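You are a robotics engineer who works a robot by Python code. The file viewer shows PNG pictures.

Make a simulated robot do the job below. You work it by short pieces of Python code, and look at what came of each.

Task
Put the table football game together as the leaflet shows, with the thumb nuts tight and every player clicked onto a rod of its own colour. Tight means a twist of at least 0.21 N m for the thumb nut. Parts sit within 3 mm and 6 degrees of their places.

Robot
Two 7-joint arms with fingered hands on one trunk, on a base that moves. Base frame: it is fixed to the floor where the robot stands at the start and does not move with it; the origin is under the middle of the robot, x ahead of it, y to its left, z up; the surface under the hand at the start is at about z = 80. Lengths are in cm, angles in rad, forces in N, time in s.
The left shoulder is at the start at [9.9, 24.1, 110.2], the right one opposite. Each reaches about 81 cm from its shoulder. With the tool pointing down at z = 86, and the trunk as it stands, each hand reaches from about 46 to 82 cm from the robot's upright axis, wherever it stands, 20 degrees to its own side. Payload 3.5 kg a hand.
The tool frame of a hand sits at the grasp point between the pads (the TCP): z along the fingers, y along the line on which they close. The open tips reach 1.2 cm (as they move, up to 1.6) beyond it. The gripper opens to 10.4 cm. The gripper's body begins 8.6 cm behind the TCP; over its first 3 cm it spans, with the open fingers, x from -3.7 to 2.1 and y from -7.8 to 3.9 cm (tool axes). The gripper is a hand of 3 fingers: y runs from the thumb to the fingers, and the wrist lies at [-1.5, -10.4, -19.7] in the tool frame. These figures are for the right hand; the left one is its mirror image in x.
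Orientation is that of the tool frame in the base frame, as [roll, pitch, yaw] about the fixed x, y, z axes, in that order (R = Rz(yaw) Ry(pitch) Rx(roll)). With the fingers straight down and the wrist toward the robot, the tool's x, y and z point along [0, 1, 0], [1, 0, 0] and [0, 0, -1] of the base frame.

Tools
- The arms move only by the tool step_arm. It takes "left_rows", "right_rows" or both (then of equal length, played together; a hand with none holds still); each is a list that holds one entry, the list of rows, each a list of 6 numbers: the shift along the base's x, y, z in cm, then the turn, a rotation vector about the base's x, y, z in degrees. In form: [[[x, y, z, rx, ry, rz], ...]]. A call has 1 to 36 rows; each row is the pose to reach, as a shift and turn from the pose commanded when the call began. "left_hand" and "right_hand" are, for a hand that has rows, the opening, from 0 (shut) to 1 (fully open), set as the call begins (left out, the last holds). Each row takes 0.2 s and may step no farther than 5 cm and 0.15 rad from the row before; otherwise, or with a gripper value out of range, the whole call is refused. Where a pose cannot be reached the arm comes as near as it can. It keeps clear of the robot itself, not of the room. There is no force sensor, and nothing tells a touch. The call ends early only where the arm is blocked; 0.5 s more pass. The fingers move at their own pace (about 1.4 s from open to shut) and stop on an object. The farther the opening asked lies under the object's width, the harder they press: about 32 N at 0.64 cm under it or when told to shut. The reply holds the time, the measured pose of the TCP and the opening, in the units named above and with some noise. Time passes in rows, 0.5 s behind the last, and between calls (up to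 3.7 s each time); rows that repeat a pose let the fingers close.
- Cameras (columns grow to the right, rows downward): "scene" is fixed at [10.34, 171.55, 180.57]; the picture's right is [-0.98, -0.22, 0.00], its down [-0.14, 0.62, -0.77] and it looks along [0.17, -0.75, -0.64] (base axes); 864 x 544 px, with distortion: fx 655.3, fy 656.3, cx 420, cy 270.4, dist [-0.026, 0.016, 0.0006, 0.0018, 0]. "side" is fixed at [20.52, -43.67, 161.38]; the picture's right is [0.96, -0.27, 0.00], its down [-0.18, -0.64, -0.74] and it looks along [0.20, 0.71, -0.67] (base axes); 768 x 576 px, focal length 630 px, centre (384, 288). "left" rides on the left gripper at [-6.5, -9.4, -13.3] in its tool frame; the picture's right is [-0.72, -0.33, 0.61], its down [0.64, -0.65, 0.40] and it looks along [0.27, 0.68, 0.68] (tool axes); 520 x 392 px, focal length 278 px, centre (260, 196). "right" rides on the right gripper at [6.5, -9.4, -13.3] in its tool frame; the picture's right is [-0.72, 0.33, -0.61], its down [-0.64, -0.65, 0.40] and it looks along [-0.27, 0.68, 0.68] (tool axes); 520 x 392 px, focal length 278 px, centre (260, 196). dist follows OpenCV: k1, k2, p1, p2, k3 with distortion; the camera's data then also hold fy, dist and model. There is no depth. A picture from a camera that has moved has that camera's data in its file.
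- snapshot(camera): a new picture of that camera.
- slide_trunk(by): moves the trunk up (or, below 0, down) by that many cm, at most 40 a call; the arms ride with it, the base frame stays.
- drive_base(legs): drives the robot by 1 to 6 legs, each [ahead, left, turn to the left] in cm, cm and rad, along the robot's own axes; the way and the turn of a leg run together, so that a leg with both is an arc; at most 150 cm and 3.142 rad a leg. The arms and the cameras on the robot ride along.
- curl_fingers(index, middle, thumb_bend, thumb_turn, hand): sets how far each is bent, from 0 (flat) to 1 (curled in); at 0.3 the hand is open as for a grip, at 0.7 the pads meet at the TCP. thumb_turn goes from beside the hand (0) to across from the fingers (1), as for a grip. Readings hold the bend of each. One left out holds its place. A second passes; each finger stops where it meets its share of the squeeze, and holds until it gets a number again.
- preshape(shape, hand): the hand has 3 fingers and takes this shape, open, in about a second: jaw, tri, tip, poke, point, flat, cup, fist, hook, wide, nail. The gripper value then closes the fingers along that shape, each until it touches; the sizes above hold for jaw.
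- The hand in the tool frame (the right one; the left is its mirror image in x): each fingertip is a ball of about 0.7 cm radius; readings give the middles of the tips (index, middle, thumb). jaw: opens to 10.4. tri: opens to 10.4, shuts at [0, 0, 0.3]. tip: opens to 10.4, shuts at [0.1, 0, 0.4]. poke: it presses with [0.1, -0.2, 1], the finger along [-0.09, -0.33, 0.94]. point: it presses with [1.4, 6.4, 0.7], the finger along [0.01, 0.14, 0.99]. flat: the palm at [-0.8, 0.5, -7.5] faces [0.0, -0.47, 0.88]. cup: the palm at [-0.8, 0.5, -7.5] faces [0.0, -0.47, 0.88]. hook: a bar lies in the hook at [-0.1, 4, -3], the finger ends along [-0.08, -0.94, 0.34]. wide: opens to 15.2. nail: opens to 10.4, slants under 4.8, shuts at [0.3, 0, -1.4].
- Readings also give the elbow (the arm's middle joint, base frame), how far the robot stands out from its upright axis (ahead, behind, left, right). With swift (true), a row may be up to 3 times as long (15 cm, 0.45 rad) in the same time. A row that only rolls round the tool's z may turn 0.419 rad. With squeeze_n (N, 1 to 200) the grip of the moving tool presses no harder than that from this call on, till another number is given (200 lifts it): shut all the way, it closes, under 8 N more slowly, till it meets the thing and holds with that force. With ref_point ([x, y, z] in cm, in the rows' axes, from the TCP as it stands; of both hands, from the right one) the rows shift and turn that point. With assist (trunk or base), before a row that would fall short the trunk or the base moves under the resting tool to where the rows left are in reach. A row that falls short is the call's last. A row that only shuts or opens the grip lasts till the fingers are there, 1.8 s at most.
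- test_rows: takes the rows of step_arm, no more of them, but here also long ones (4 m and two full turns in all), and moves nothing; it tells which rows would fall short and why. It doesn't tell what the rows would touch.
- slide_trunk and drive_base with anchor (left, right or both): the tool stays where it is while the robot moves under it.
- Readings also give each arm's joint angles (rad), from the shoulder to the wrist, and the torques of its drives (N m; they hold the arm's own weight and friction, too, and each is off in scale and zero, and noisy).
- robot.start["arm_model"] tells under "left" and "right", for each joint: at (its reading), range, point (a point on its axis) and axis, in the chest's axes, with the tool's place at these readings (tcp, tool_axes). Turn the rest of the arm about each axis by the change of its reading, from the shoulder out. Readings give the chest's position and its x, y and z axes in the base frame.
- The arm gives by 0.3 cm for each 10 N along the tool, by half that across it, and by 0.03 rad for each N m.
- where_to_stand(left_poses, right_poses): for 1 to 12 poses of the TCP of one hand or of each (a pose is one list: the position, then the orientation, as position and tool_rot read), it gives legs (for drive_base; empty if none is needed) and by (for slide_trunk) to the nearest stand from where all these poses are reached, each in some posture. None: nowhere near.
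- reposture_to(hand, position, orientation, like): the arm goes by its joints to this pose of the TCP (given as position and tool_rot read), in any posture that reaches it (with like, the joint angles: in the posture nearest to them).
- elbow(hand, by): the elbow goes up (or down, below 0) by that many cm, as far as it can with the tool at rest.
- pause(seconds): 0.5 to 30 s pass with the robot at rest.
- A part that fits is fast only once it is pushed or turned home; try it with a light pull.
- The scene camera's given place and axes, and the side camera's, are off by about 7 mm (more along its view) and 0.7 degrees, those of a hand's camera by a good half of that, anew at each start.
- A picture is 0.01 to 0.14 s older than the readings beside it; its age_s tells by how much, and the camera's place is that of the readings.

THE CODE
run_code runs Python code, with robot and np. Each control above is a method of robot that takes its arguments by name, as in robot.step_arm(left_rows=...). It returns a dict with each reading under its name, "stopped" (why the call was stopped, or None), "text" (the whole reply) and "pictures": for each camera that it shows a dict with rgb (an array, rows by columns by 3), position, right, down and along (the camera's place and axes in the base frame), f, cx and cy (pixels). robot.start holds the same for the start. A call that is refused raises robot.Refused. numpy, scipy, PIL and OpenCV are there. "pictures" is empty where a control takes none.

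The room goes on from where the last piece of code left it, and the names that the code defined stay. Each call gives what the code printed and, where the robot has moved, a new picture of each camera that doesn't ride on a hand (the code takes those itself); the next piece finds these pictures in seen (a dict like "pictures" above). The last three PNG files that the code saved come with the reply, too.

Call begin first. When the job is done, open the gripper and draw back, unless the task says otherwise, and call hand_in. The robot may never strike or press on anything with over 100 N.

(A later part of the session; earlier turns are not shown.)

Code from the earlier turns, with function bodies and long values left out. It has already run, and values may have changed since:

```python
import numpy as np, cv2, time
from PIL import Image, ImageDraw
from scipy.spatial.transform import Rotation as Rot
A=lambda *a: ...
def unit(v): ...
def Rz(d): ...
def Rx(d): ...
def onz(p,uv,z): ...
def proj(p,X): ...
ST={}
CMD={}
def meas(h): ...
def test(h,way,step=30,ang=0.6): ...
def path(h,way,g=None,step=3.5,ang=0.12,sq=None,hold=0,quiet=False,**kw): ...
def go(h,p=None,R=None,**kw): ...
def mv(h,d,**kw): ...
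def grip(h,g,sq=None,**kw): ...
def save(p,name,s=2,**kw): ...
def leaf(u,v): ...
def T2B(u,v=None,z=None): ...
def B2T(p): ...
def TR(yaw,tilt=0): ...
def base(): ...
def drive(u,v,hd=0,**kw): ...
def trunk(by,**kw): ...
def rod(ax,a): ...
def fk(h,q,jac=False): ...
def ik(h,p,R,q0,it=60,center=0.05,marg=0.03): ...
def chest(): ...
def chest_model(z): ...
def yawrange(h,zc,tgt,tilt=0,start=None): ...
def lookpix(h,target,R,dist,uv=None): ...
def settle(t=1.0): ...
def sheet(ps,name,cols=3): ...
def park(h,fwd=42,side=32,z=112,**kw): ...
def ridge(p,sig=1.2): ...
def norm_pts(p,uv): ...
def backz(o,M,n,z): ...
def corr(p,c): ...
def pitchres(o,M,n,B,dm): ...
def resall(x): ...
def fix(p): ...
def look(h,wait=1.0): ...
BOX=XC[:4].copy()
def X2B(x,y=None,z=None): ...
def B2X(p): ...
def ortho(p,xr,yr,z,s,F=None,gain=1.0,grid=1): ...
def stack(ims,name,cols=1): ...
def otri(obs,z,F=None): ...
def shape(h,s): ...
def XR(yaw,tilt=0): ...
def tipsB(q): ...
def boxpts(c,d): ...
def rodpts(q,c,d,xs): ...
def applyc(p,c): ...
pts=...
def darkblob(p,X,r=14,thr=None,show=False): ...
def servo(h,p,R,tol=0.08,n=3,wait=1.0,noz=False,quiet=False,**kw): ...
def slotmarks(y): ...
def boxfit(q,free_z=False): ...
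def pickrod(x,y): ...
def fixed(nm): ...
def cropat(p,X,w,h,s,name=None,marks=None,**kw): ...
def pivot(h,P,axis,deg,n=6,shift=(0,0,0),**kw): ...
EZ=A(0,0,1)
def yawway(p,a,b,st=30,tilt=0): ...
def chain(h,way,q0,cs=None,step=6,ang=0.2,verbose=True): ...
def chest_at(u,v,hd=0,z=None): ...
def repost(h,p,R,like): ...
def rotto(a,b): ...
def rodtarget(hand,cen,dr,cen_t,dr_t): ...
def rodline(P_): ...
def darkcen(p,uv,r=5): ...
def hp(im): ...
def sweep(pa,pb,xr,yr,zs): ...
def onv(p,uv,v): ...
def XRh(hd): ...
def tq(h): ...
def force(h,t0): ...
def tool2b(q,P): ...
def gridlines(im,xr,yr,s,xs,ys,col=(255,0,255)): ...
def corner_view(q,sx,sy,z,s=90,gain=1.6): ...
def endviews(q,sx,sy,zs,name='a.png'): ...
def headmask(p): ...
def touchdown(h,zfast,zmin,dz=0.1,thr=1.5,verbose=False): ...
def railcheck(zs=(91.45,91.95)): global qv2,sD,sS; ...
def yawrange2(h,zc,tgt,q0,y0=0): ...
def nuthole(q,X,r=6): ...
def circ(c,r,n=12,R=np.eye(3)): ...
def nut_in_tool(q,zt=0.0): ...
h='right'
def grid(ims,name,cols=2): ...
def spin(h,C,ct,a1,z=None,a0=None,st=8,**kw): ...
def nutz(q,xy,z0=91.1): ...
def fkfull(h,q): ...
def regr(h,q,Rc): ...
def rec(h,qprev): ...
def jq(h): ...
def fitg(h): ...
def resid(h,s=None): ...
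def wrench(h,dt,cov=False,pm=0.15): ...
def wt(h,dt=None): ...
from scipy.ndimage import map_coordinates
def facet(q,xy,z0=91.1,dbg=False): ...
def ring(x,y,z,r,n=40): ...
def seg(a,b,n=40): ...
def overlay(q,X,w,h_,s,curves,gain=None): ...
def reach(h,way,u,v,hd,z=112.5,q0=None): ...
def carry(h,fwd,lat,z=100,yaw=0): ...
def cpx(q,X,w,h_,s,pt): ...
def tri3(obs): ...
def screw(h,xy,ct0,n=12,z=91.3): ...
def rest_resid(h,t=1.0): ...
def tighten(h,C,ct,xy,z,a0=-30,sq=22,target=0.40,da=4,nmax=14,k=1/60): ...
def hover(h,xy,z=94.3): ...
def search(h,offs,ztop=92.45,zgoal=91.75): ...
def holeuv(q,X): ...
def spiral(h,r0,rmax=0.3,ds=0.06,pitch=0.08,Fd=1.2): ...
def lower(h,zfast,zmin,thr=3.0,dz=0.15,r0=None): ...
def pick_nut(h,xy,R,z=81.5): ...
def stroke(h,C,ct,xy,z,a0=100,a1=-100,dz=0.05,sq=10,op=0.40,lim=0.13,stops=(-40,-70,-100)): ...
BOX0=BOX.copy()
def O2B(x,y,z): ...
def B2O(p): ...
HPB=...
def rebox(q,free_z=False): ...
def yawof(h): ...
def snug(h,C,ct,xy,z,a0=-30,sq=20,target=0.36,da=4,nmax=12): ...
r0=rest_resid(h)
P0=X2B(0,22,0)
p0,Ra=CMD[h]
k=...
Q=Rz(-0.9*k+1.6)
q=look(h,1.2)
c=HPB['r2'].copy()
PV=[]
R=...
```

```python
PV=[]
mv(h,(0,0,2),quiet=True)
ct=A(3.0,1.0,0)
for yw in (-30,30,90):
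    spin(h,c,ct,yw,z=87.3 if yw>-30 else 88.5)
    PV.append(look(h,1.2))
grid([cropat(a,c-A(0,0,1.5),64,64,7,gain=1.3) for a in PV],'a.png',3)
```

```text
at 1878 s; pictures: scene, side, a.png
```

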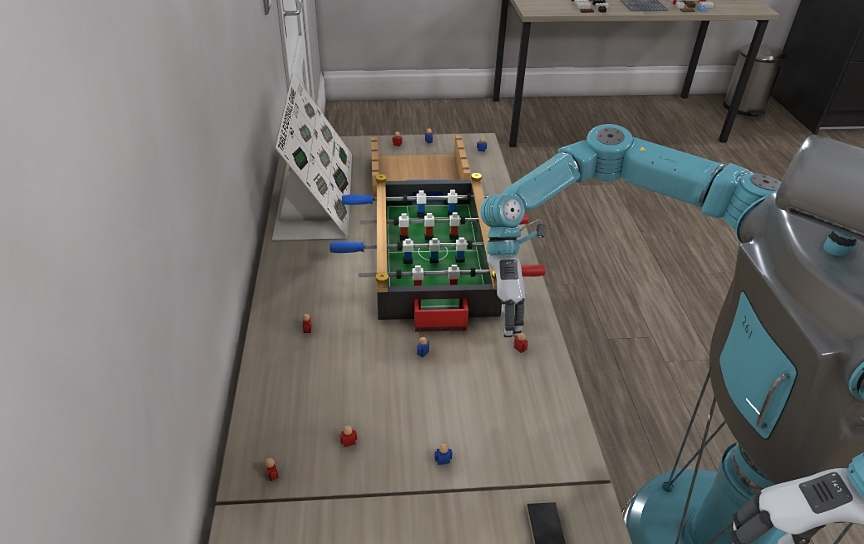

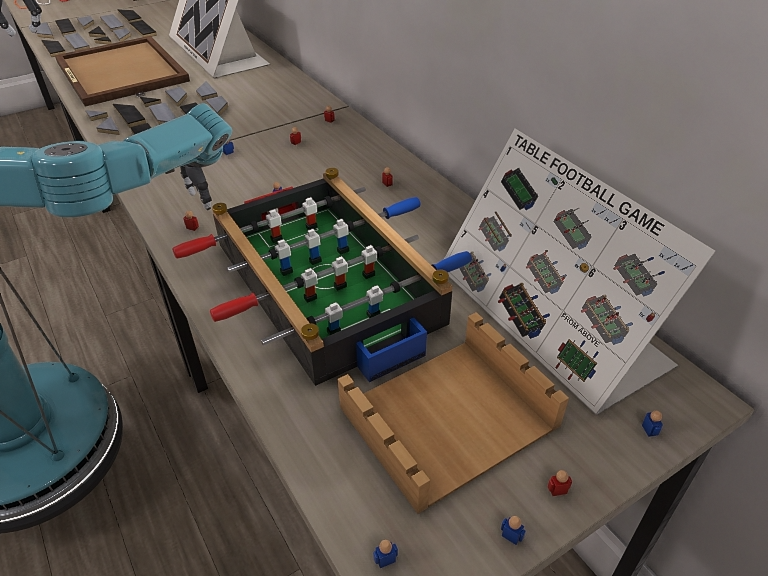

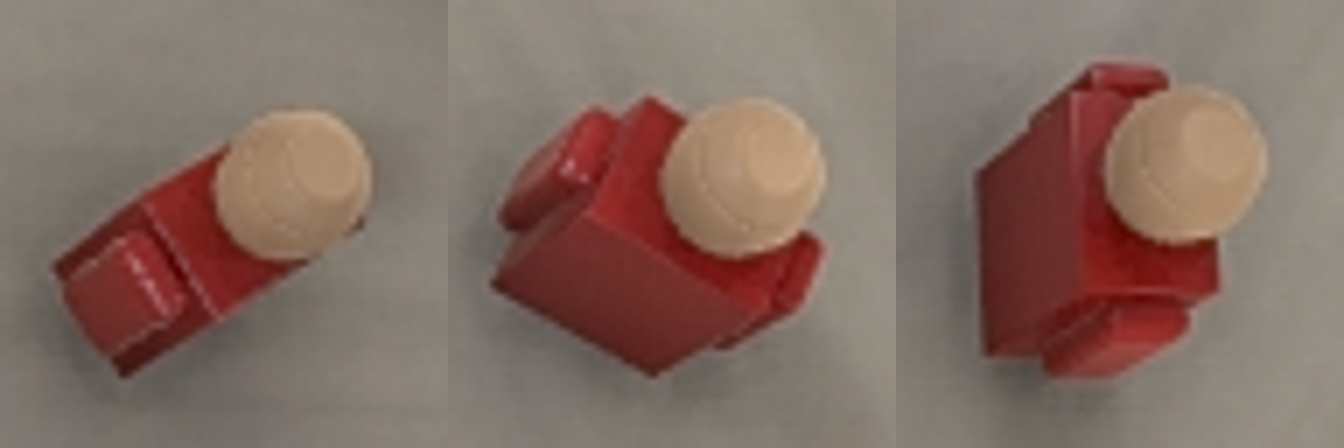

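```python
from scipy.optimize import least_squares
def hit(prims,o,D,tmax=None):
    # nearest hit distance of rays o+t*D (object frame)
    T=np.full(len(D),np.inf)
    for p in prims:
        if p[0]=='box':
            c,hd=p[1],p[2]
            with np.errstate(divide='ignore',invalid='ignore'):
                t1=(c-hd-o)/D;t2=(c+hd-o)/D
            tn=np.minimum(t1,t2).max(1);tf=np.maximum(t1,t2).min(1);t=np.where(tf>tn,tn,np.inf)
        else:
            c,r=p[1],p[2];b=D@(c-o);ds=b*b-((c-o)@(c-o)-r*r);t=np.where(ds>0,b-np.sqrt(np.maximum(ds,0)),np.inf)
        T=np.minimum(T,t)
    return T
def edge_samples(prims,o,sp=0.08):
    # silhouette samples: (prim index, local coords, outward 3D offset dir)
    out=[]
    for k,p in enumerate(prims):
        if len(p)>3 and p[3]=='occ': continue
        if p[0]=='box':
            c,hd=p[1],p[2]
            for ax in range(3):
                a,b=[i for i in range(3) if i!=ax]
                for sa in(1,-1):
                    for sb in(1,-1):
                        fa=sa*(o[a]-c[a])>hd[a];fb=sb*(o[b]-c[b])>hd[b]
                        if fa==fb: continue
                        L=hd[ax]-0.15
                        if L<=0: continue
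                        for s in np.linspace(-L,L,max(2,int(2*L/sp))):
                            l=np.zeros(3);l[ax]=s/hd[ax];l[a]=sa;l[b]=sb;X=c+l*hd
                            n=unit(np.cross(np.eye(3)[ax],X-o));n=n if n@(X-c)>0 else -n
                            out.append((k,l,n))
        else:
            c,r=p[1],p[2];v=unit(c-o);e1=unit(np.cross(v,EZ));e2=np.cross(v,e1);sn=r/np.linalg.norm(c-o)
            for t in np.arange(0,2*np.pi,sp/r):
                n=(np.cos(t)*e1+np.sin(t)*e2)*np.sqrt(1-sn*sn)-v*sn;out.append((k,n,n))
    K=np.array([s[0] for s in out]);L=np.array([s[1] for s in out]);Nn=np.array([s[2] for s in out])
    X=pts(prims,K,L);ok=np.ones(len(X),bool)
    for e in(0.03,0.15):
        D=X+Nn*e-o;D/=np.linalg.norm(D,axis=1)[:,None];ok&=~np.isfinite(hit([p for p in prims if not(len(p)>3 and p[3]=='occ')],o,D))
    occ=[p for p in prims if len(p)>3 and p[3]=='occ']
    if occ:
        for e in(-0.12,0,0.12):
            D=X+Nn*e-o;D/=np.linalg.norm(D,axis=1)[:,None];ok&=~np.isfinite(hit(occ,o,D))
    return K[ok],L[ok],Nn[ok]
def pts(prims,K,L):
    C_=np.array([p[1] for p in prims]);H=np.array([p[2]*np.ones(3) for p in prims]);return C_[K]+L*H[K]
def sample(q,uv):
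    if '_f' not in q:
        from scipy.ndimage import spline_filter
        q['_f']=[spline_filter(q['rgb'][...,k].astype(float),3) for k in range(3)]
    sh=uv.shape[:-1];u=uv.reshape(-1,2)
    return np.stack([map_coordinates(q['_f'][k],[u[:,1],u[:,0]],order=3,prefilter=False,mode='nearest') for k in range(3)],-1).reshape(*sh,3)
def score(I,kind):
    r,g,b=I[...,0],I[...,1],I[...,2]
    if kind=='red': return (r-1.9*np.maximum(g,b)*0.9)/(r+g+b+40)*5
    if kind=='blue': return (b-1.5*np.maximum(r,g*0.75))/(r+g+b+40)*5
    if kind=='head': return np.minimum((r-b)/(r+g+b+20)*12-1.2,(g/(r+1)-0.5)*8)
    if kind=='white': return (np.minimum(np.minimum(r,g),b)-85)/40
def measure(q,prims,kinds,p,R,rng=4):
    o=R.T@(A(q['position'])-p);K,L,Nn=edge_samples(prims,o);X=pts(prims,K,L)@R.T+p
    uv=proj(q,X);n=proj(q,X+0.05*Nn@R.T)-uv;n/=np.linalg.norm(n,axis=1)[:,None]
    s=np.arange(-rng-2,rng+2.01,0.25);I=sample(q,uv[:,None]+s[None,:,None]*n[:,None]);res=[]
    for i in range(len(K)):
        a=score(I[i],kinds[K[i]])>0;cr=[j for j in range(8,len(s)-9) if a[j] and not a[j+1] and a[j-6:j].all() and not a[j+1:j+7].any()]
        if not cr: continue
        j=min(cr,key=lambda j:abs(s[j]));ci=I[i,j-7:j-4].mean(0);co=I[i,j+6:j+9].mean(0);d=ci-co
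        if d@d<22**2: continue
        al=(I[i,j-6:j+8]-co)@d/(d@d);k=np.where((al[:-1]>=.5)&(al[1:]<.5))[0]
        if len(k)!=1: continue
        k=k[0];se=s[j-6+k]+0.25*(al[k]-.5)/(al[k]-al[k+1]);res.append((i,se))
    if not res: return K[:0],L[:0],uv[:0],n[:0]
    ii=np.array([r[0] for r in res]);se=np.array([r[1] for r in res])
    return K[ii],L[ii],uv[ii]+se[:,None]*n[ii],n[ii]
def mfit(qs,model,x0,prior,kinds,rngs=(6,3,2),fs=0.4):
    # model(x,i)->prims,p,R
    x=np.array(x0,float);x0=x.copy();prior=np.array(prior,float)
    for rng in rngs:
        Ms=[measure(q,*(lambda m:(m[0],kinds,m[1],m[2]))(model(x,i)),rng=rng) for i,q in enumerate(qs)]
        def f(x):
            r=[]
            for i,(q,(K,L,uv,n)) in enumerate(zip(qs,Ms)):
                if len(K)==0: continue
                pr,p,R=model(x,i);r.append(((proj(q,pts(pr,K,L)@R.T+p).reshape(-1,2)-uv)*n).sum(1))
            return np.concatenate(r+[(x-x0)/prior*0.3])
        s=least_squares(f,x,loss='cauchy',f_scale=fs*max(1,rng/2),diff_step=None,x_scale=np.minimum(prior,1));x=s.x
    n=len(s.fun)-len(x)
    return x,dict(n=n,res=float(np.median(np.abs(s.fun[:n]))) if n else 9,Ms=Ms)
def drawfit(q,m,M,X,w,s,gain=1.3,extra=()):
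    pr,p,R=m;o=R.T@(A(q['position'])-p);K,L,Nn=edge_samples(pr,o,0.12)
    im=overlay(q,X,w,w,s,[(pts(pr,K,L)@R.T+p,'cyan')]+list(extra),gain)
    if M is not None:
        u=proj(q,X);b=A(int(round(u[0]-w/2)),int(round(u[1]-w/2)));d=ImageDraw.Draw(im)
        for a in (M[2]+.5-b)*s: d.point([a[0],a[1]],fill='yellow')
    return im
def pprims(D):
    w,t,hb,aw,at,a0,a1,hz,hr=D
    return [('box',A(0,0,hb/2),A(w/2,t/2,hb/2)),('box',A(w/2+aw/2,0,(a0+a1)/2),A(aw/2,at/2,(a1-a0)/2)),('box',A(-w/2-aw/2,0,(a0+a1)/2),A(aw/2,at/2,(a1-a0)/2)),('sph',A(0,0,hz),hr)]
# initial yaw from clicked corners
X0=c-A(0,0,1.5)
a=onz(PV[1],cpx(PV[1],X0,64,64,7,(44,286)),80.1);b=onz(PV[1],cpx(PV[1],X0,64,64,7,(206,378)),80.1)
a2=onz(PV[0],cpx(PV[0],X0,64,64,7,(53,267)),80.1);b2=onz(PV[0],cpx(PV[0],X0,64,64,7,(124,378)),80.1)
yaw0=np.degrees(np.arctan2(*(b-a)[[1,0]]));print(np.linalg.norm(b-a),np.linalg.norm(b2-a2),yaw0)
D0=A(2.3,1.6,2.6,0.4,0.9,0.7,2.4,3.4,0.8)
def model(x,i): return pprims(x[3:12]),A(x[0]+x[12+3*i],x[1]+x[13+3*i],80.1+x[14+3*i]),Rz(x[2])
x,inf=mfit(PV,model,np.r_[c[:2],yaw0,D0,np.zeros(9)],np.r_[1,1,20,np.full(9,0.5),np.full(9,0.07)],['red','red','red','head'],rngs=(6,4,3,2))
print(x,inf['n'],inf['res'])
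grid([drawfit(q,model(x,i),inf['Ms'][i],X0,64,7) for i,q in enumerate(PV)],'a.png',3)
```

```text
2.13237235032635 1.5301101682920433 -38.20823017113278
[  9.67  74.58 -37.5    2.14   1.56   2.66   0.42   0.84   0.73   2.54   3.65   0.79   0.01  -0.09  -0.01   0.04   0.03   0.04  -0.14   0.02   0.03] 417 0.08100309751589922
at 1878 s; pictures: a.png
```

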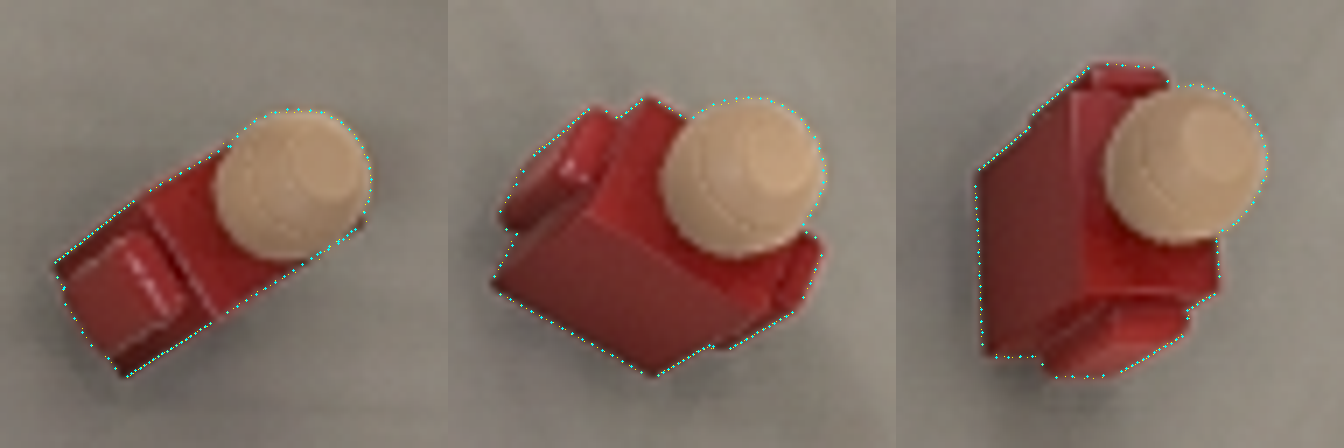

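```python
PD=x[3:12].copy();PP=pprims(PD);PK=lambda col:[col,col,col,'head']
def wrap(a,p=360): return (a+p/2)%p-p/2
def fit_table(q,xy,yaw,col,rngs=(6,4,2),dz=0.03):
    m=lambda x,i:(PP,A(x[0],x[1],80.1+x[3]),Rz(x[2]))
    x,inf=mfit([q],m,[xy[0],xy[1],yaw,0],[1,1,20,dz],PK(col),rngs)
    return x,inf,m(x,0)
pl=x[:3].copy()
GZ=82.0
def gripR(yaw_base,pref=0):
    a=wrap(yaw_base+90-BOX[3]-pref,180)+pref
    return a,XR(a)
a,R=gripR(pl[2]);print(a)
c=A(pl[0],pl[1],0)
spin(h,c,A(0,0,0),a,z=87.5,g=0.38)
q=look(h,1.0);x1,inf,m=fit_table(q,pl[:2],pl[2],'red');print(x1,inf['n'],inf['res'])
d=m[1]-q['hand'][0];d[2]=GZ-q['hand'][0][2]
mv(h,d,step=1,quiet=True)
q2=look(h,1.0);x2,inf2,m2=fit_table(q2,x1[:2],x1[2],'red');print(x2,inf2['n'],inf2['res'])
def intool(q,m):
    p,R=q['hand'];Rr=R.T@m[2];return R.T@(m[1]-p),Rr
def rdev(Rr):
    # deviation of player's axes from the nominal (x along tool x or -x, z up)
    N_=np.diag([1,-1,-1.]) if Rr[0,0]>0 else np.diag([-1,1,-1.])
    return np.degrees(Rot.from_matrix(Rr@N_.T).as_rotvec())
t,Rr=intool(q2,m2);print(t,rdev(Rr),q2['tips'].ravel())
grid([drawfit(q,m,inf['Ms'][0],m[1]+A(0,0,2),90,6),drawfit(q2,m2,inf2['Ms'][0],m2[1]+A(0,0,2),90,6)],'a.png')
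```

```text
37.002733782575774
[  9.68  74.58 -37.62   0.01] 131 0.09193167026583034
[  9.74  74.52 -37.83  -0.15] 142 0.1125097670291379
[-0.04  0.17  1.98] [-0.14  0.25  0.16] [ 0.84  2.7   0.44 -0.93  2.6   0.35  0.   -2.83  0.2 ]
at 1883 s; pictures: scene, side, a.png
```

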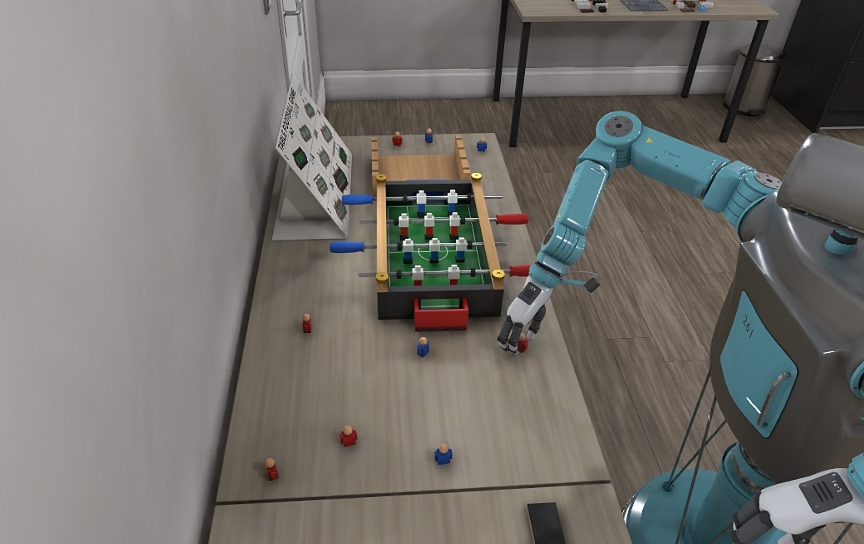

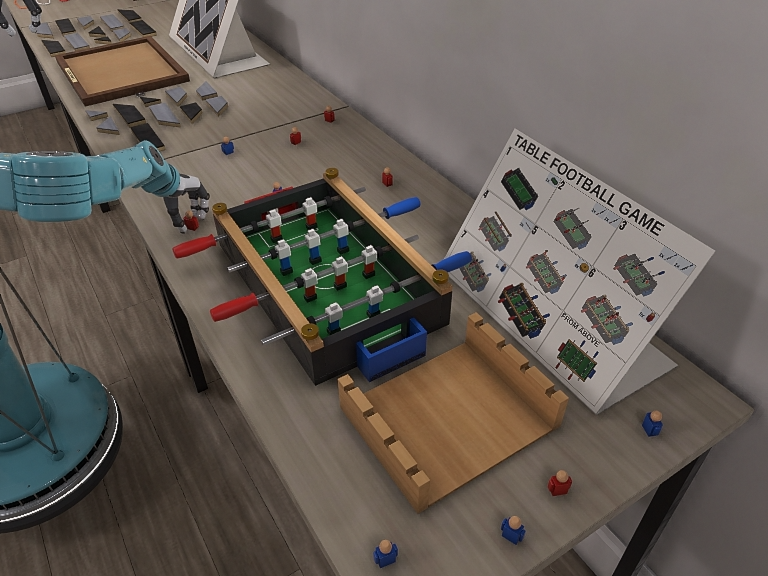

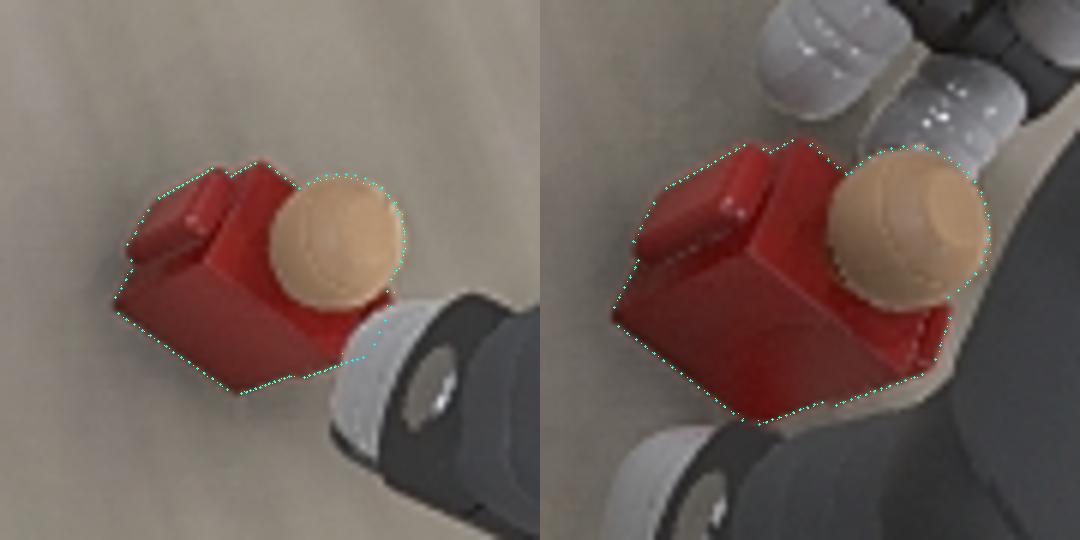

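```python
mv(h,R@A(t[0],t[1]+0.03,0),quiet=True)
grip(h,0,sq=7,hold=3,quiet=True)
grip(h,0,sq=12,hold=1,quiet=True)
def fit_hand(q,t0,Rr0,col,pz=0.03,rngs=(5,3,2),pr=6):
    p,R=q['hand']
    def m(x,i):
        Q=Rot.from_rotvec(np.radians(x[3:6])).as_matrix();piv=A(0,0,0.4)
        return PP,p+R@(piv+Q@(t0-piv)+x[:3]),R@Q@Rr0
    x,inf=mfit([q],m,np.zeros(6),[0.5,0.5,pz,pr,pr,pr],PK(col),rngs)
    mm=m(x,0);t,Rr=intool(q,mm);return t,Rr,inf,mm
t0=A(0,0,t[2])
q3=look(h,0.7);t3,Rr3,inf3,m3=fit_hand(q3,t0,Rr,'red');print(t3,rdev(Rr3),inf3['n'],inf3['res'],q3['tips'].ravel(),ST[h+'_gripper_width'],q3['hand'][0])
mv(h,(0,0,3),step=0.8,quiet=True)
q4=look(h,0.7);t4,Rr4,inf4,m4=fit_hand(q4,t3,Rr3,'red');print(t4,rdev(Rr4),inf4['n'],inf4['res'],q4['tips'].ravel(),ST[h+'_gripper_width'])
grid([drawfit(q3,m3,inf3['Ms'][0],m3[1]+A(0,0,2),90,6),drawfit(q4,m4,inf4['Ms'][0],m4[1]+A(0,0,2),90,6)],'a.png')
```

```text
[-0.03  0.05  1.97] [1.63 0.67 3.56] 82 0.10670657471627909 [ 0.94  1.18  0.41 -0.91  1.04  0.43 -0.1  -1.46  0.24] 0.87 [ 9.81 74.68 81.96]
[-0.01  0.05  1.95] [1.23 0.95 2.87] 87 0.12195637263252891 [ 0.94  1.18  0.41 -0.91  1.04  0.43 -0.1  -1.46  0.24] 0.87
at 1889 s; pictures: scene, side, a.png
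```

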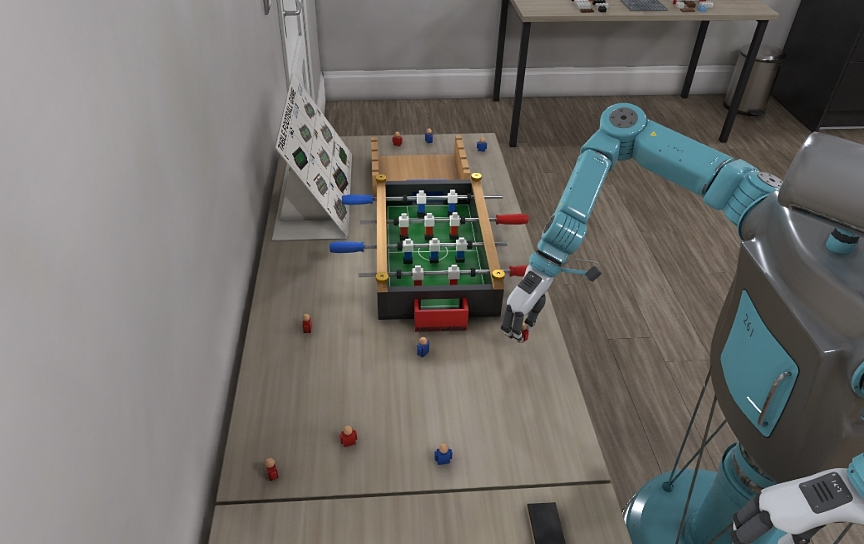

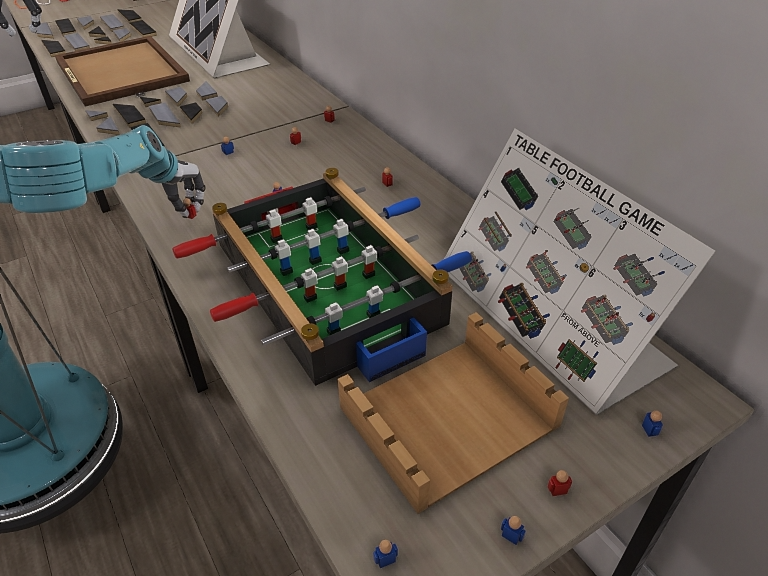

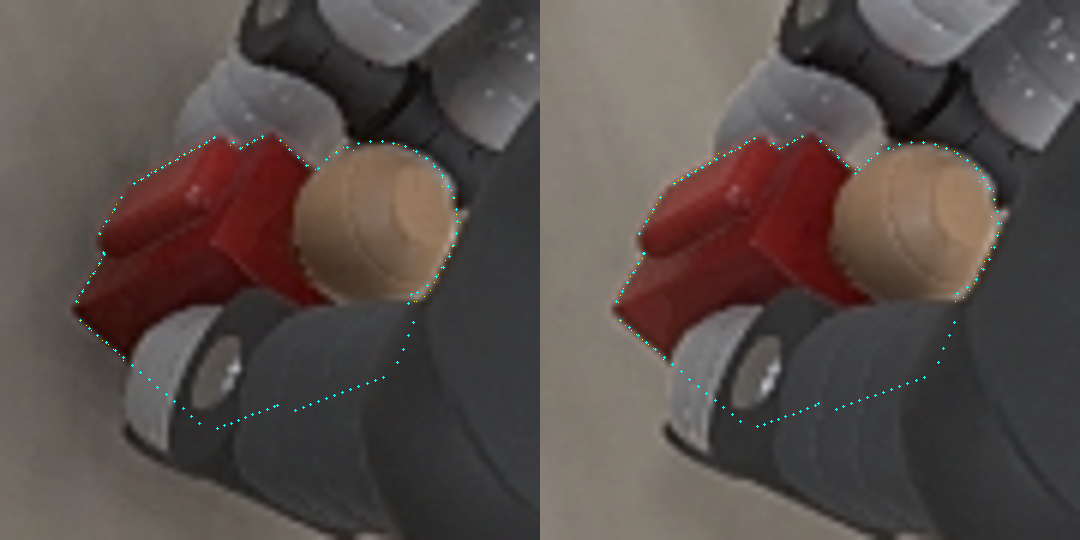

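```python
tH,RH=t4,Rr4
carry(h,54,-21,z=100,yaw=37)
drive(-8,73,0)
hc=X2B(4.3,15,87.9)
HV=[]
ct=A(3.0,0.5,0)
R=XR(30);p=hc-R@ct;p[2]=95
go(h,p,R,quiet=True)
for yw in (-30,30,90):
    spin(h,hc,ct,yw,z=94.5);HV.append(look(h,1.2))
print(ST[h+'_joint angles'])
grid([cropat(a,hc,80,80,6) for a in HV],'a.png',3)
```

```text
base (array([-7.73, 73.44]), np.float64(0.10225495635928539)) None
[1.874, 0.62, -1.688, 0.956, 2.283, -1.353, -1.279]
at 1905 s; pictures: scene, side, a.png
```

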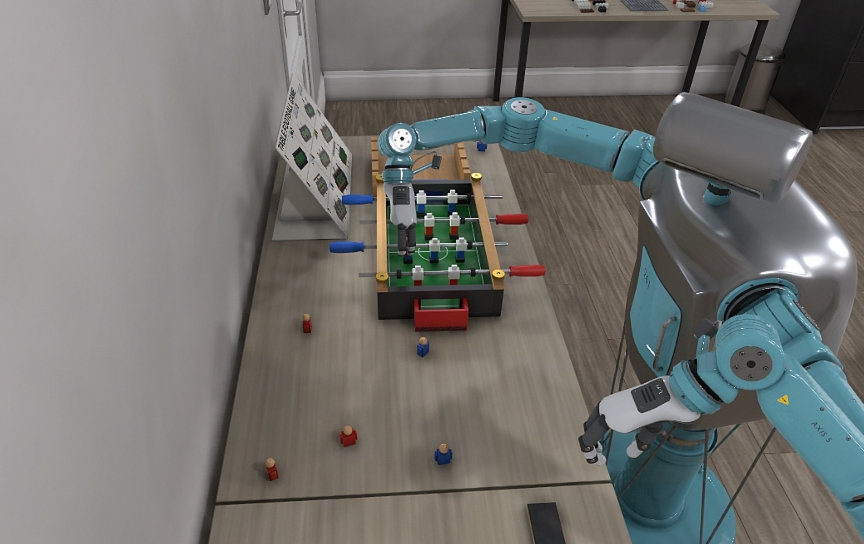

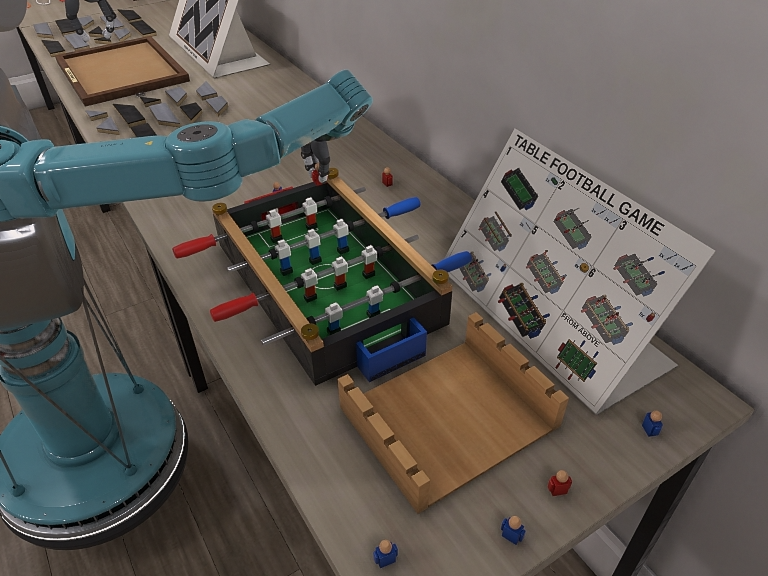

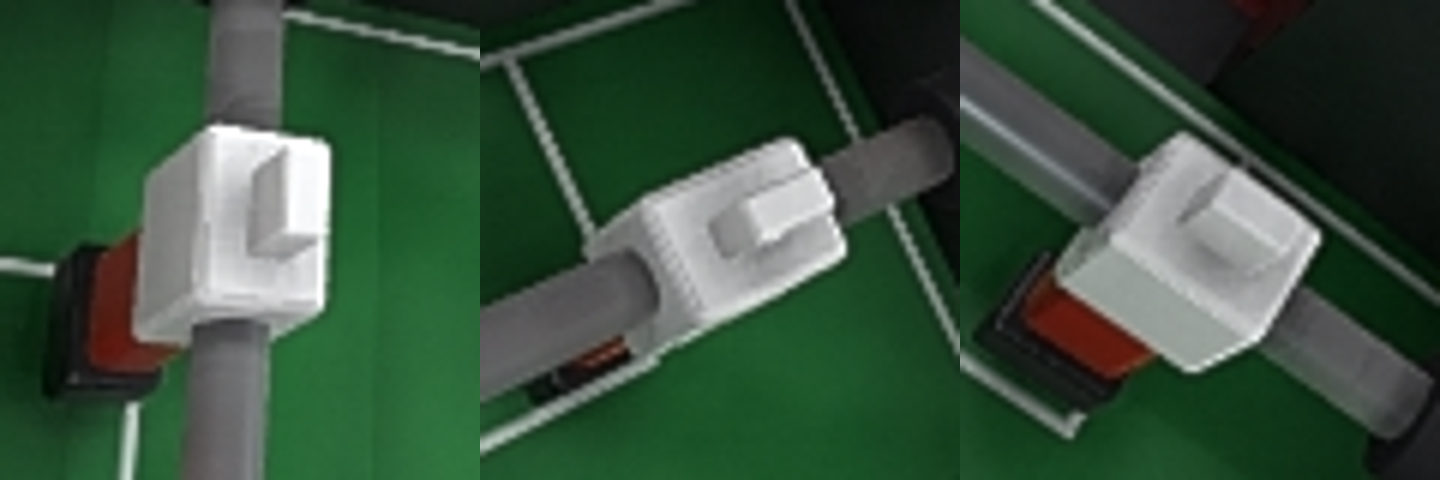

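```python
def hprims(D):
    w,t,ht,lw,lt=D
    return [('box',A(0,0,0),A(w/2,t/2,ht/2)),('box',A(0,0,-2.6),A(lw/2,lt/2,1.7)),('box',A(0,0,0),A(9,0.42,0.42),'occ'),('box',A(0,0,-4.7),A(1.0,0.9,0.5),'occ')]
def hmodel(x,i): return hprims(x[4:9]),X2B(x[0],x[1],x[2])+x[9+3*i:12+3*i],Rz(BOX[3])@Rx(x[3])
x,inf=mfit(HV,hmodel,np.r_[4.3,15,87.9,0,2.2,1.6,1.8,1.7,1.1,np.zeros(9)],np.r_[1,1,1,10,np.full(5,0.5),np.full(9,0.07)],['white','red',0,0],rngs=(6,4,3,2))
print(x,inf['n'],inf['res'])
cl=[[(285,146),(318,148),(318,236),(285,236)],[(262,203),(323,172),(339,206),(279,240)],[(273,170),(337,222),(317,250),(251,197)]]
obs=[]
for i,q in enumerate(HV):
    qq=dict(q);qq['position']=A(q['position'])-x[9+3*i:12+3*i];obs.append((qq,cpx(q,hc,80,80,6,np.mean(cl[i],0))))
T=tri3(obs);print('tenon top',B2X(T),B2X(T)-x[:3])
for i,(qq,uv) in enumerate(obs):
    print(np.round([B2X(onz(qq,cpx(HV[i],hc,80,80,6,a),T[2]))[:2]-B2X(T)[:2] for a in cl[i]],2).ravel())
grid([drawfit(q,hmodel(x,i),inf['Ms'][i],hc,80,6,gain=1) for i,q in enumerate(HV)],'a.png',3)
xh=x.copy()
```

```text
[ 4.32 14.94 87.4  -0.1   2.31  1.74  2.12  1.75  0.77  0.23 -0.   -0.15 -0.05  0.    0.3   0.01 -0.    0.01] 250 0.10166347676755266
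tenon top [ 4.31 14.95 89.48] [-0.02  0.    2.07]
[ 0.62  0.24  0.66 -0.21 -0.5  -0.26 -0.56  0.18]
[-0.5   0.21  0.42  0.26  0.41 -0.21 -0.51 -0.28]
[-0.5   0.27  0.54  0.22  0.51 -0.24 -0.54 -0.19]
at 1905 s; pictures: a.png
```

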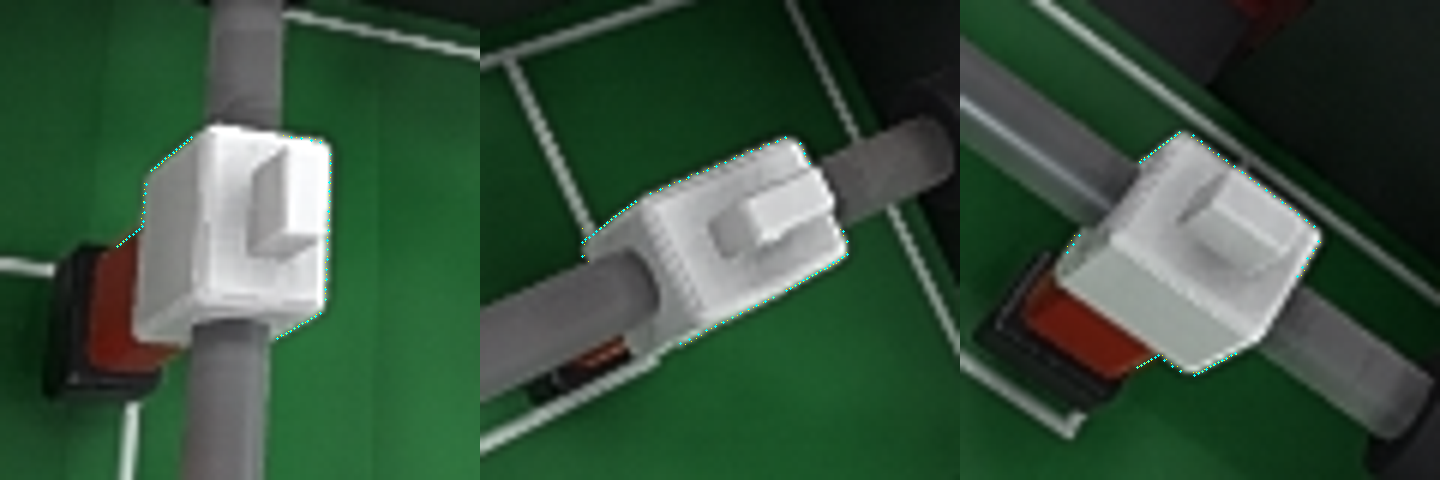

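```python
def edge_samples(prims,o,sp=0.08,kinds=None):
    out=[]
    for k,p in enumerate(prims):
        if len(p)>3 and p[3]=='occ': continue
        if p[0]=='box':
            c,hd=p[1],p[2]
            for ax in range(3):
                a,b=[i for i in range(3) if i!=ax]
                for sa in(1,-1):
                    for sb in(1,-1):
                        if (sa*(o[a]-c[a])>hd[a])==(sb*(o[b]-c[b])>hd[b]): continue
                        L=hd[ax]-0.15
                        if L<=0: continue
                        for s in np.linspace(-L,L,max(2,int(2*L/sp))):
                            l=np.zeros(3);l[ax]=s/hd[ax];l[a]=sa;l[b]=sb;X=c+l*hd
                            n=unit(np.cross(np.eye(3)[ax],X-o));n=n if n@(X-c)>0 else -n
                            out.append((k,l,n))
        else:
            c,r=p[1],p[2];v=unit(c-o);e1=unit(np.cross(v,EZ));e2=np.cross(v,e1);sn=r/np.linalg.norm(c-o)
            for t in np.arange(0,2*np.pi,sp/r):
                n=(np.cos(t)*e1+np.sin(t)*e2)*np.sqrt(1-sn*sn)-v*sn;out.append((k,n,n))
    K=np.array([s[0] for s in out]);L=np.array([s[1] for s in out]);Nn=np.array([s[2] for s in out])
    X=pts(prims,K,L);ok=np.ones(len(X),bool);dist=np.linalg.norm(X-o,axis=1)
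    kd=np.array([str(k) for k in (kinds or range(len(prims)))]+['none'])
    def first(e):
        D=X+Nn*e-o;D/=np.linalg.norm(D,axis=1)[:,None];T=np.array([hit([p],o,D) for p in prims]);i=T.argmin(0);t=T.min(0);i[~np.isfinite(t)]=len(prims);return i,t
    for e in(-0.02,-0.12): i,t=first(e);ok&=(i==K)
    for e in(0.03,0.15):
        i,t=first(e);ok&=(kd[i]!=kd[K])&(t>dist)&(kd[i]!='rod')
    return K[ok],L[ok],Nn[ok]
def measure(q,prims,kinds,p,R,rng=4):
    o=R.T@(A(q['position'])-p);K,L,Nn=edge_samples(prims,o,kinds=kinds);X=pts(prims,K,L)@R.T+p
    if len(K)<2: return K[:0],L[:0],np.zeros((0,2)),np.zeros((0,2))
    uv=proj(q,X);n=proj(q,X+0.05*Nn@R.T)-uv;n/=np.linalg.norm(n,axis=1)[:,None]
    s=np.arange(-rng-2,rng+2.01,0.25);I=sample(q,uv[:,None]+s[None,:,None]*n[:,None]);res=[]
    for i in range(len(K)):
        a=score(I[i],kinds[K[i]])>0;cr=[j for j in range(8,len(s)-9) if a[j] and not a[j+1] and a[j-6:j].all() and not a[j+1:j+7].any()]
        if not cr: continue
        j=min(cr,key=lambda j:abs(s[j]));ci=I[i,j-7:j-4].mean(0);co=I[i,j+6:j+9].mean(0);d=ci-co
        if d@d<22**2: continue
        al=(I[i,j-6:j+8]-co)@d/(d@d);k=np.where((al[:-1]>=.5)&(al[1:]<.5))[0]
        if len(k)!=1: continue
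        k=k[0];se=s[j-6+k]+0.25*(al[k]-.5)/(al[k]-al[k+1]);res.append((i,se))
    if not res: return K[:0],L[:0],uv[:0],n[:0]
    ii=np.array([r[0] for r in res]);se=np.array([r[1] for r in res])
    return K[ii],L[ii],uv[ii]+se[:,None]*n[ii],n[ii]
def mfit(qs,model,x0,prior,kinds,rngs=(6,3,2),fs=0.3,sig=0.8):
    x=np.array(x0,float);x0=x.copy();prior=np.array(prior,float)
    for rng in rngs:
        Ms=[measure(q,*(lambda m:(m[0],kinds,m[1],m[2]))(model(x,i)),rng=rng) for i,q in enumerate(qs)];c=fs*max(1,rng/1.5)
        def f(x,raw=False):
            r=[np.zeros(0)]
            for i,(q,(K,L,uv,n)) in enumerate(zip(qs,Ms)):
                if len(K)==0: continue
                pr,p,R=model(x,i);r.append(((proj(q,pts(pr,K,L)@R.T+p).reshape(-1,2)-uv)*n).sum(1))
            r=np.concatenate(r)
            if raw: return r
            return np.r_[np.sign(r)*c*np.sqrt(np.log1p((r/c)**2))/sig,(x-x0)/prior]
        s=least_squares(f,x,x_scale=np.minimum(prior,1));x=s.x
    r=f(x,True)
    return x,dict(n=len(r),res=float(np.median(np.abs(r))) if len(r) else 9,Ms=Ms,sd=np.sqrt(np.diag(np.linalg.inv(s.jac.T@s.jac))))
def drawfit(q,m,M,X,w,s,gain=1.3,extra=(),kinds=None):
    pr,p,R=m;o=R.T@(A(q['position'])-p);K,L,Nn=edge_samples(pr,o,0.12,kinds)
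    im=overlay(q,X,w,w,s,[(pts(pr,K,L)@R.T+p,'cyan')]+list(extra),gain)
    if M is not None:
        u=proj(q,X);b=A(int(round(u[0]-w/2)),int(round(u[1]-w/2)));d=ImageDraw.Draw(im)
        for a in (M[2]+.5-b)*s: d.point([a[0],a[1]],fill='yellow')
    return im
HK=lambda col:['white',col,'rod','black']
x,inf=mfit(HV,hmodel,np.r_[4.3,15,87.7,0,2.2,1.6,1.8,1.7,1.1,np.zeros(9)],np.r_[1,1,1,10,np.full(5,0.3),np.full(9,0.06)],HK('red'),rngs=(6,4,3,2))
print(x,inf['n'],inf['res'],inf['sd'][:9])
obs=[]
for i,q in enumerate(HV):
    qq=dict(q);qq['position']=A(q['position'])-x[9+3*i:12+3*i];obs.append((qq,cpx(q,hc,80,80,6,np.mean(cl[i],0))))
T=tri3(obs);print('tenon top',B2X(T),B2X(T)-x[:3])
grid([drawfit(q,hmodel(x,i),inf['Ms'][i],hc,80,6,gain=1,kinds=HK('red')) for i,q in enumerate(HV)],'a.png',3)
xh=x.copy()
```

```text
[ 4.4  14.97 87.46 -0.08  2.31  1.75  2.08  1.6   0.93  0.07  0.02 -0.   -0.01  0.01  0.03 -0.05 -0.03 -0.03] 353 0.13916396749020823 [0.05 0.04 0.1  0.38 0.02 0.02 0.04 0.13 0.17]
tenon top [ 4.38 14.96 89.52] [-0.02 -0.    2.06]
at 1905 s; pictures: a.png
```

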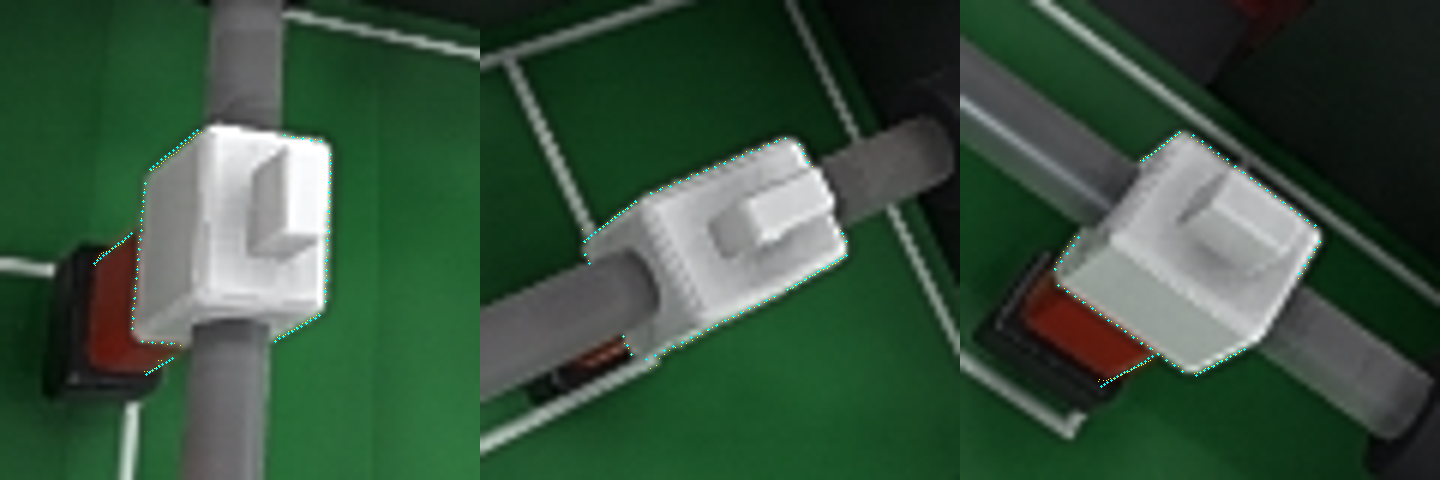

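```python
HD=xh[4:9].copy();HPm=hprims(HD);HZ=87.46
def fit_hub(q,xy,col,spin0=0,pz=0.05,rngs=(6,3,2),z=None,extra=None):
    pr=HPm+(extra or []);kinds=HK(col)+['rod']*len(extra or [])
    m=lambda x,i:(pr,X2B(x[0],x[1],x[2]),Rz(BOX[3])@Rx(x[3]))
    x,inf=mfit([q],m,[xy[0],xy[1],HZ if z is None else z,spin0],[1,0.5,pz,5],kinds,rngs)
    return x,inf,m(x,0)
def place_pose(hub,gap,tH,RH,sgn=90):
    # tool pose that puts the player's bottom `gap` over the tenon's top
    Rh=Rz(BOX[3])@Rx(hub[3]);P=X2B(*hub[:3])+Rh@A(0,0,2.05+gap)
    best=None
    for f in(0,180):
        R=Rh@Rz(f)@RH.T;e=np.linalg.norm(Rot.from_matrix(R@XR(sgn).T).as_rotvec())
        if best is None or e<best[0]: best=(e,R)
    R=best[1];return P-R@tH,R
def relmeas(q,hub,col,tH,RH,pz=0.02,z=None,hpz=0.05):
    t,Rr,infp,mp=fit_hand(q,tH,RH,col,pz=pz,rngs=(4,2),pr=3)
    Rh=Rz(BOX[3])@Rx(hub[3]);o=Rh.T@(mp[1]-X2B(*hub[:3]))
    ex=[('box',o+A(0,0,1.4),A(1.15,0.85,1.45),'occ')]
    x,inf,mh=fit_hub(q,hub[:2],col,hub[3],extra=ex,z=z,pz=hpz)
    e=mh[2].T@(mp[1]-mh[1])-A(0,0,2.05);Re=mh[2].T@mp[2];Re=Re if Re[0,0]>0 else Re@Rz(180)
    er=np.degrees(Rot.from_matrix(Re).as_rotvec())
    print('player-tenon',e,'rot',er.round(1),'| hub',x,'n',inf['n'],round(inf['res'],2),'| inhand',t,rdev(Rr).round(1),'n',infp['n'],round(infp['res'],2))
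    return dict(e=e,er=er,hub=x,t=t,Rr=Rr,mp=mp,mh=mh,ip=infp,ih=inf,q=q,col=col)
def showrel(r,w=100,s=6):
    q=r['q'];X=r['mh'][1]+A(0,0,2.5);pr,p,R=r['mp'];o=R.T@(A(q['position'])-p);K,L,Nn=edge_samples(pr,o,0.12)
    return drawfit(q,r['mh'],r['ih']['Ms'][0],X,w,s,gain=1.15,kinds=HK(r['col'])+['rod'],extra=[(pts(pr,K,L)@R.T+p,'magenta')])
hub=xh[:4].copy()
p,R=place_pose(hub,1.2,tH,RH)
go(h,p+A(0,0,1),R,quiet=True);go(h,p,R,quiet=True)
q=look(h,1.2);r1=relmeas(q,hub,'red',tH,RH)
def correct(h,r,gap,k=1.0):
    p,R=place_pose(r['hub'],gap,r['t'],r['Rr'],90 if yawof(h)>0 else -90);pm,Rm=r['q']['hand']
    dR=Rot.from_matrix(R@Rm.T).as_rotvec()
    go(h,CMD[h][0]+(p-pm),Rot.from_rotvec(dR*k).as_matrix()@CMD[h][1],quiet=True)
correct(h,r1,0.4)
q=look(h,1.2);r2=relmeas(q,r1['hub'],'red',r1['t'],r1['Rr'])
grid([showrel(r1),showrel(r2)],'a.png')
```

```text
player-tenon [-0.07  0.2   1.22] rot [-0.1 -0.1 -0.6] | hub [ 4.34 14.95 87.45  0.79] n 108 0.17 | inhand [-0.    0.01  1.95] [0.4 0.9 3.4] n 108 0.23
player-tenon [ 0.06 -0.05  0.65] rot [ 0.2 -0.3 -0.1] | hub [ 4.39 15.   87.46  0.51] n 106 0.15 | inhand [-0.01  0.01  1.95] [0.4 0.8 3.4] n 109 0.24
at 1910 s; pictures: scene, side, a.png
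```

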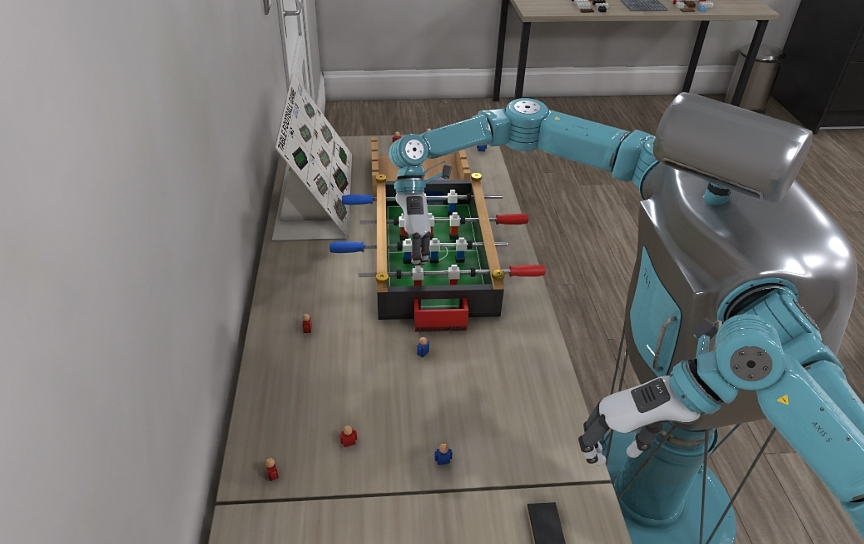

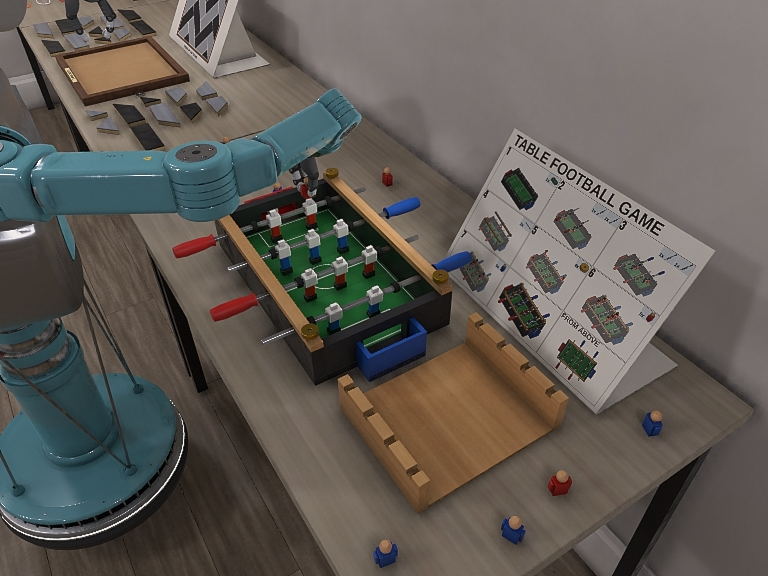

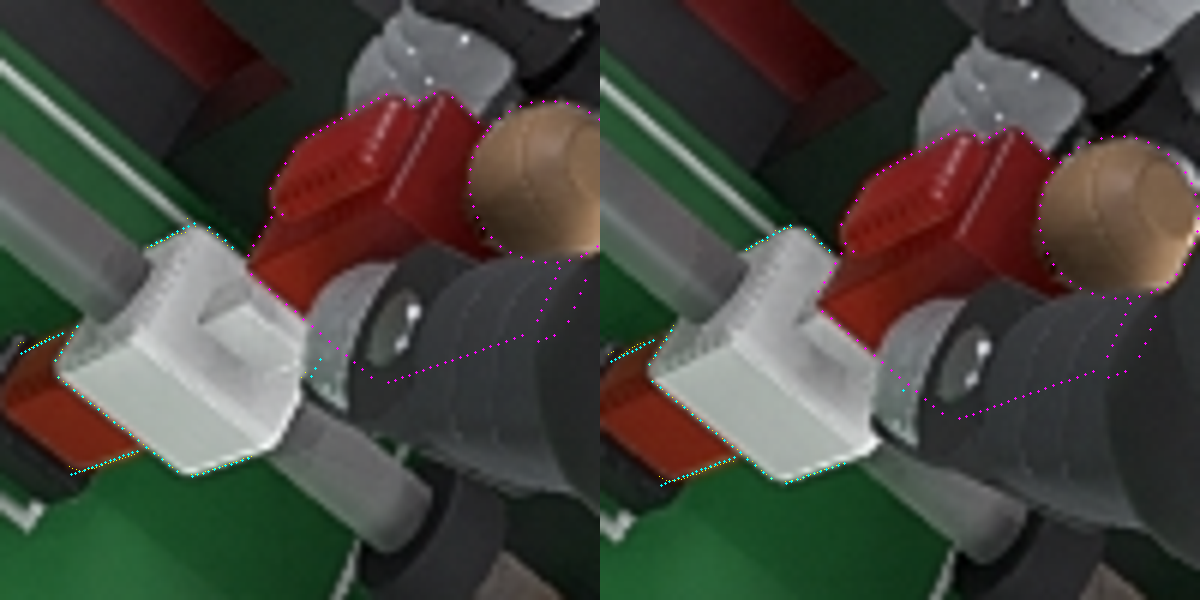

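```python
r0=rest_resid(h,0.3)
mv(h,Rz(BOX[3])@A(-0.05,0.04,-0.3),quiet=True)
lower(h,None,90.3,thr=3.0,dz=0.12,r0=r0)
q=look(h,1.0);r3=relmeas(q,r2['hub'],'red',r2['t'],r2['Rr']);print(wrench(h,resid(h)-r0),q['hand'][0][2])
grid([showrel(r3)],'a.png',1)
```

```text
Traceback (most recent call last):
  File "code160", line 1, in <module>
    r0=rest_resid(h,0.3)
  File "code120", line 3, in rest_resid
    settle(t);a=resid(h);settle(0.5);return (a+resid(h))/2
    ~~~~~~^^^
  File "code11", line 5, in settle
    return upd(robot.pause(seconds=t))
               ~~~~~~~~~~~^^^^^^^^^^^
Refused: 0.3 is not a number from 0.5 to 30
at 1910 s; pictures: none, as the robot has not moved
```

```python
r0=rest_resid(h,0.5)
mv(h,Rz(BOX[3])@A(-0.05,0.04,-0.3),quiet=True)
lower(h,None,90.3,thr=3.0,dz=0.12,r0=r0)
q=look(h,1.0);r3=relmeas(q,r2['hub'],'red',r2['t'],r2['Rr']);print(wrench(h,resid(h)-r0),q['hand'][0][2])
grid([showrel(r3)],'a.png',1)
```

```text
91.42/91.50: -0.1,-0.1,0.2 | 91.30/91.47: -0.4,-0.1,-0.2 | 91.18/91.40: -0.6,-0.4,0.3 | 91.06/91.19: -0.4,-0.0,-0.2 | 90.94/91.08: 0.3,-0.5,3.8
player-tenon [ 0.01  0.14 -0.37] rot [-2.4  0.4  0.1] | hub [ 4.35 14.92 87.46  2.15] n 99 0.14 | inhand [0.02 0.05 1.94] [1.3 1.6 3.1] n 104 0.32
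[ 0.58  0.09  3.44 -0.01 -0.   -0.02] 91.08859358635743
at 1915 s; pictures: scene, side, a.png
```

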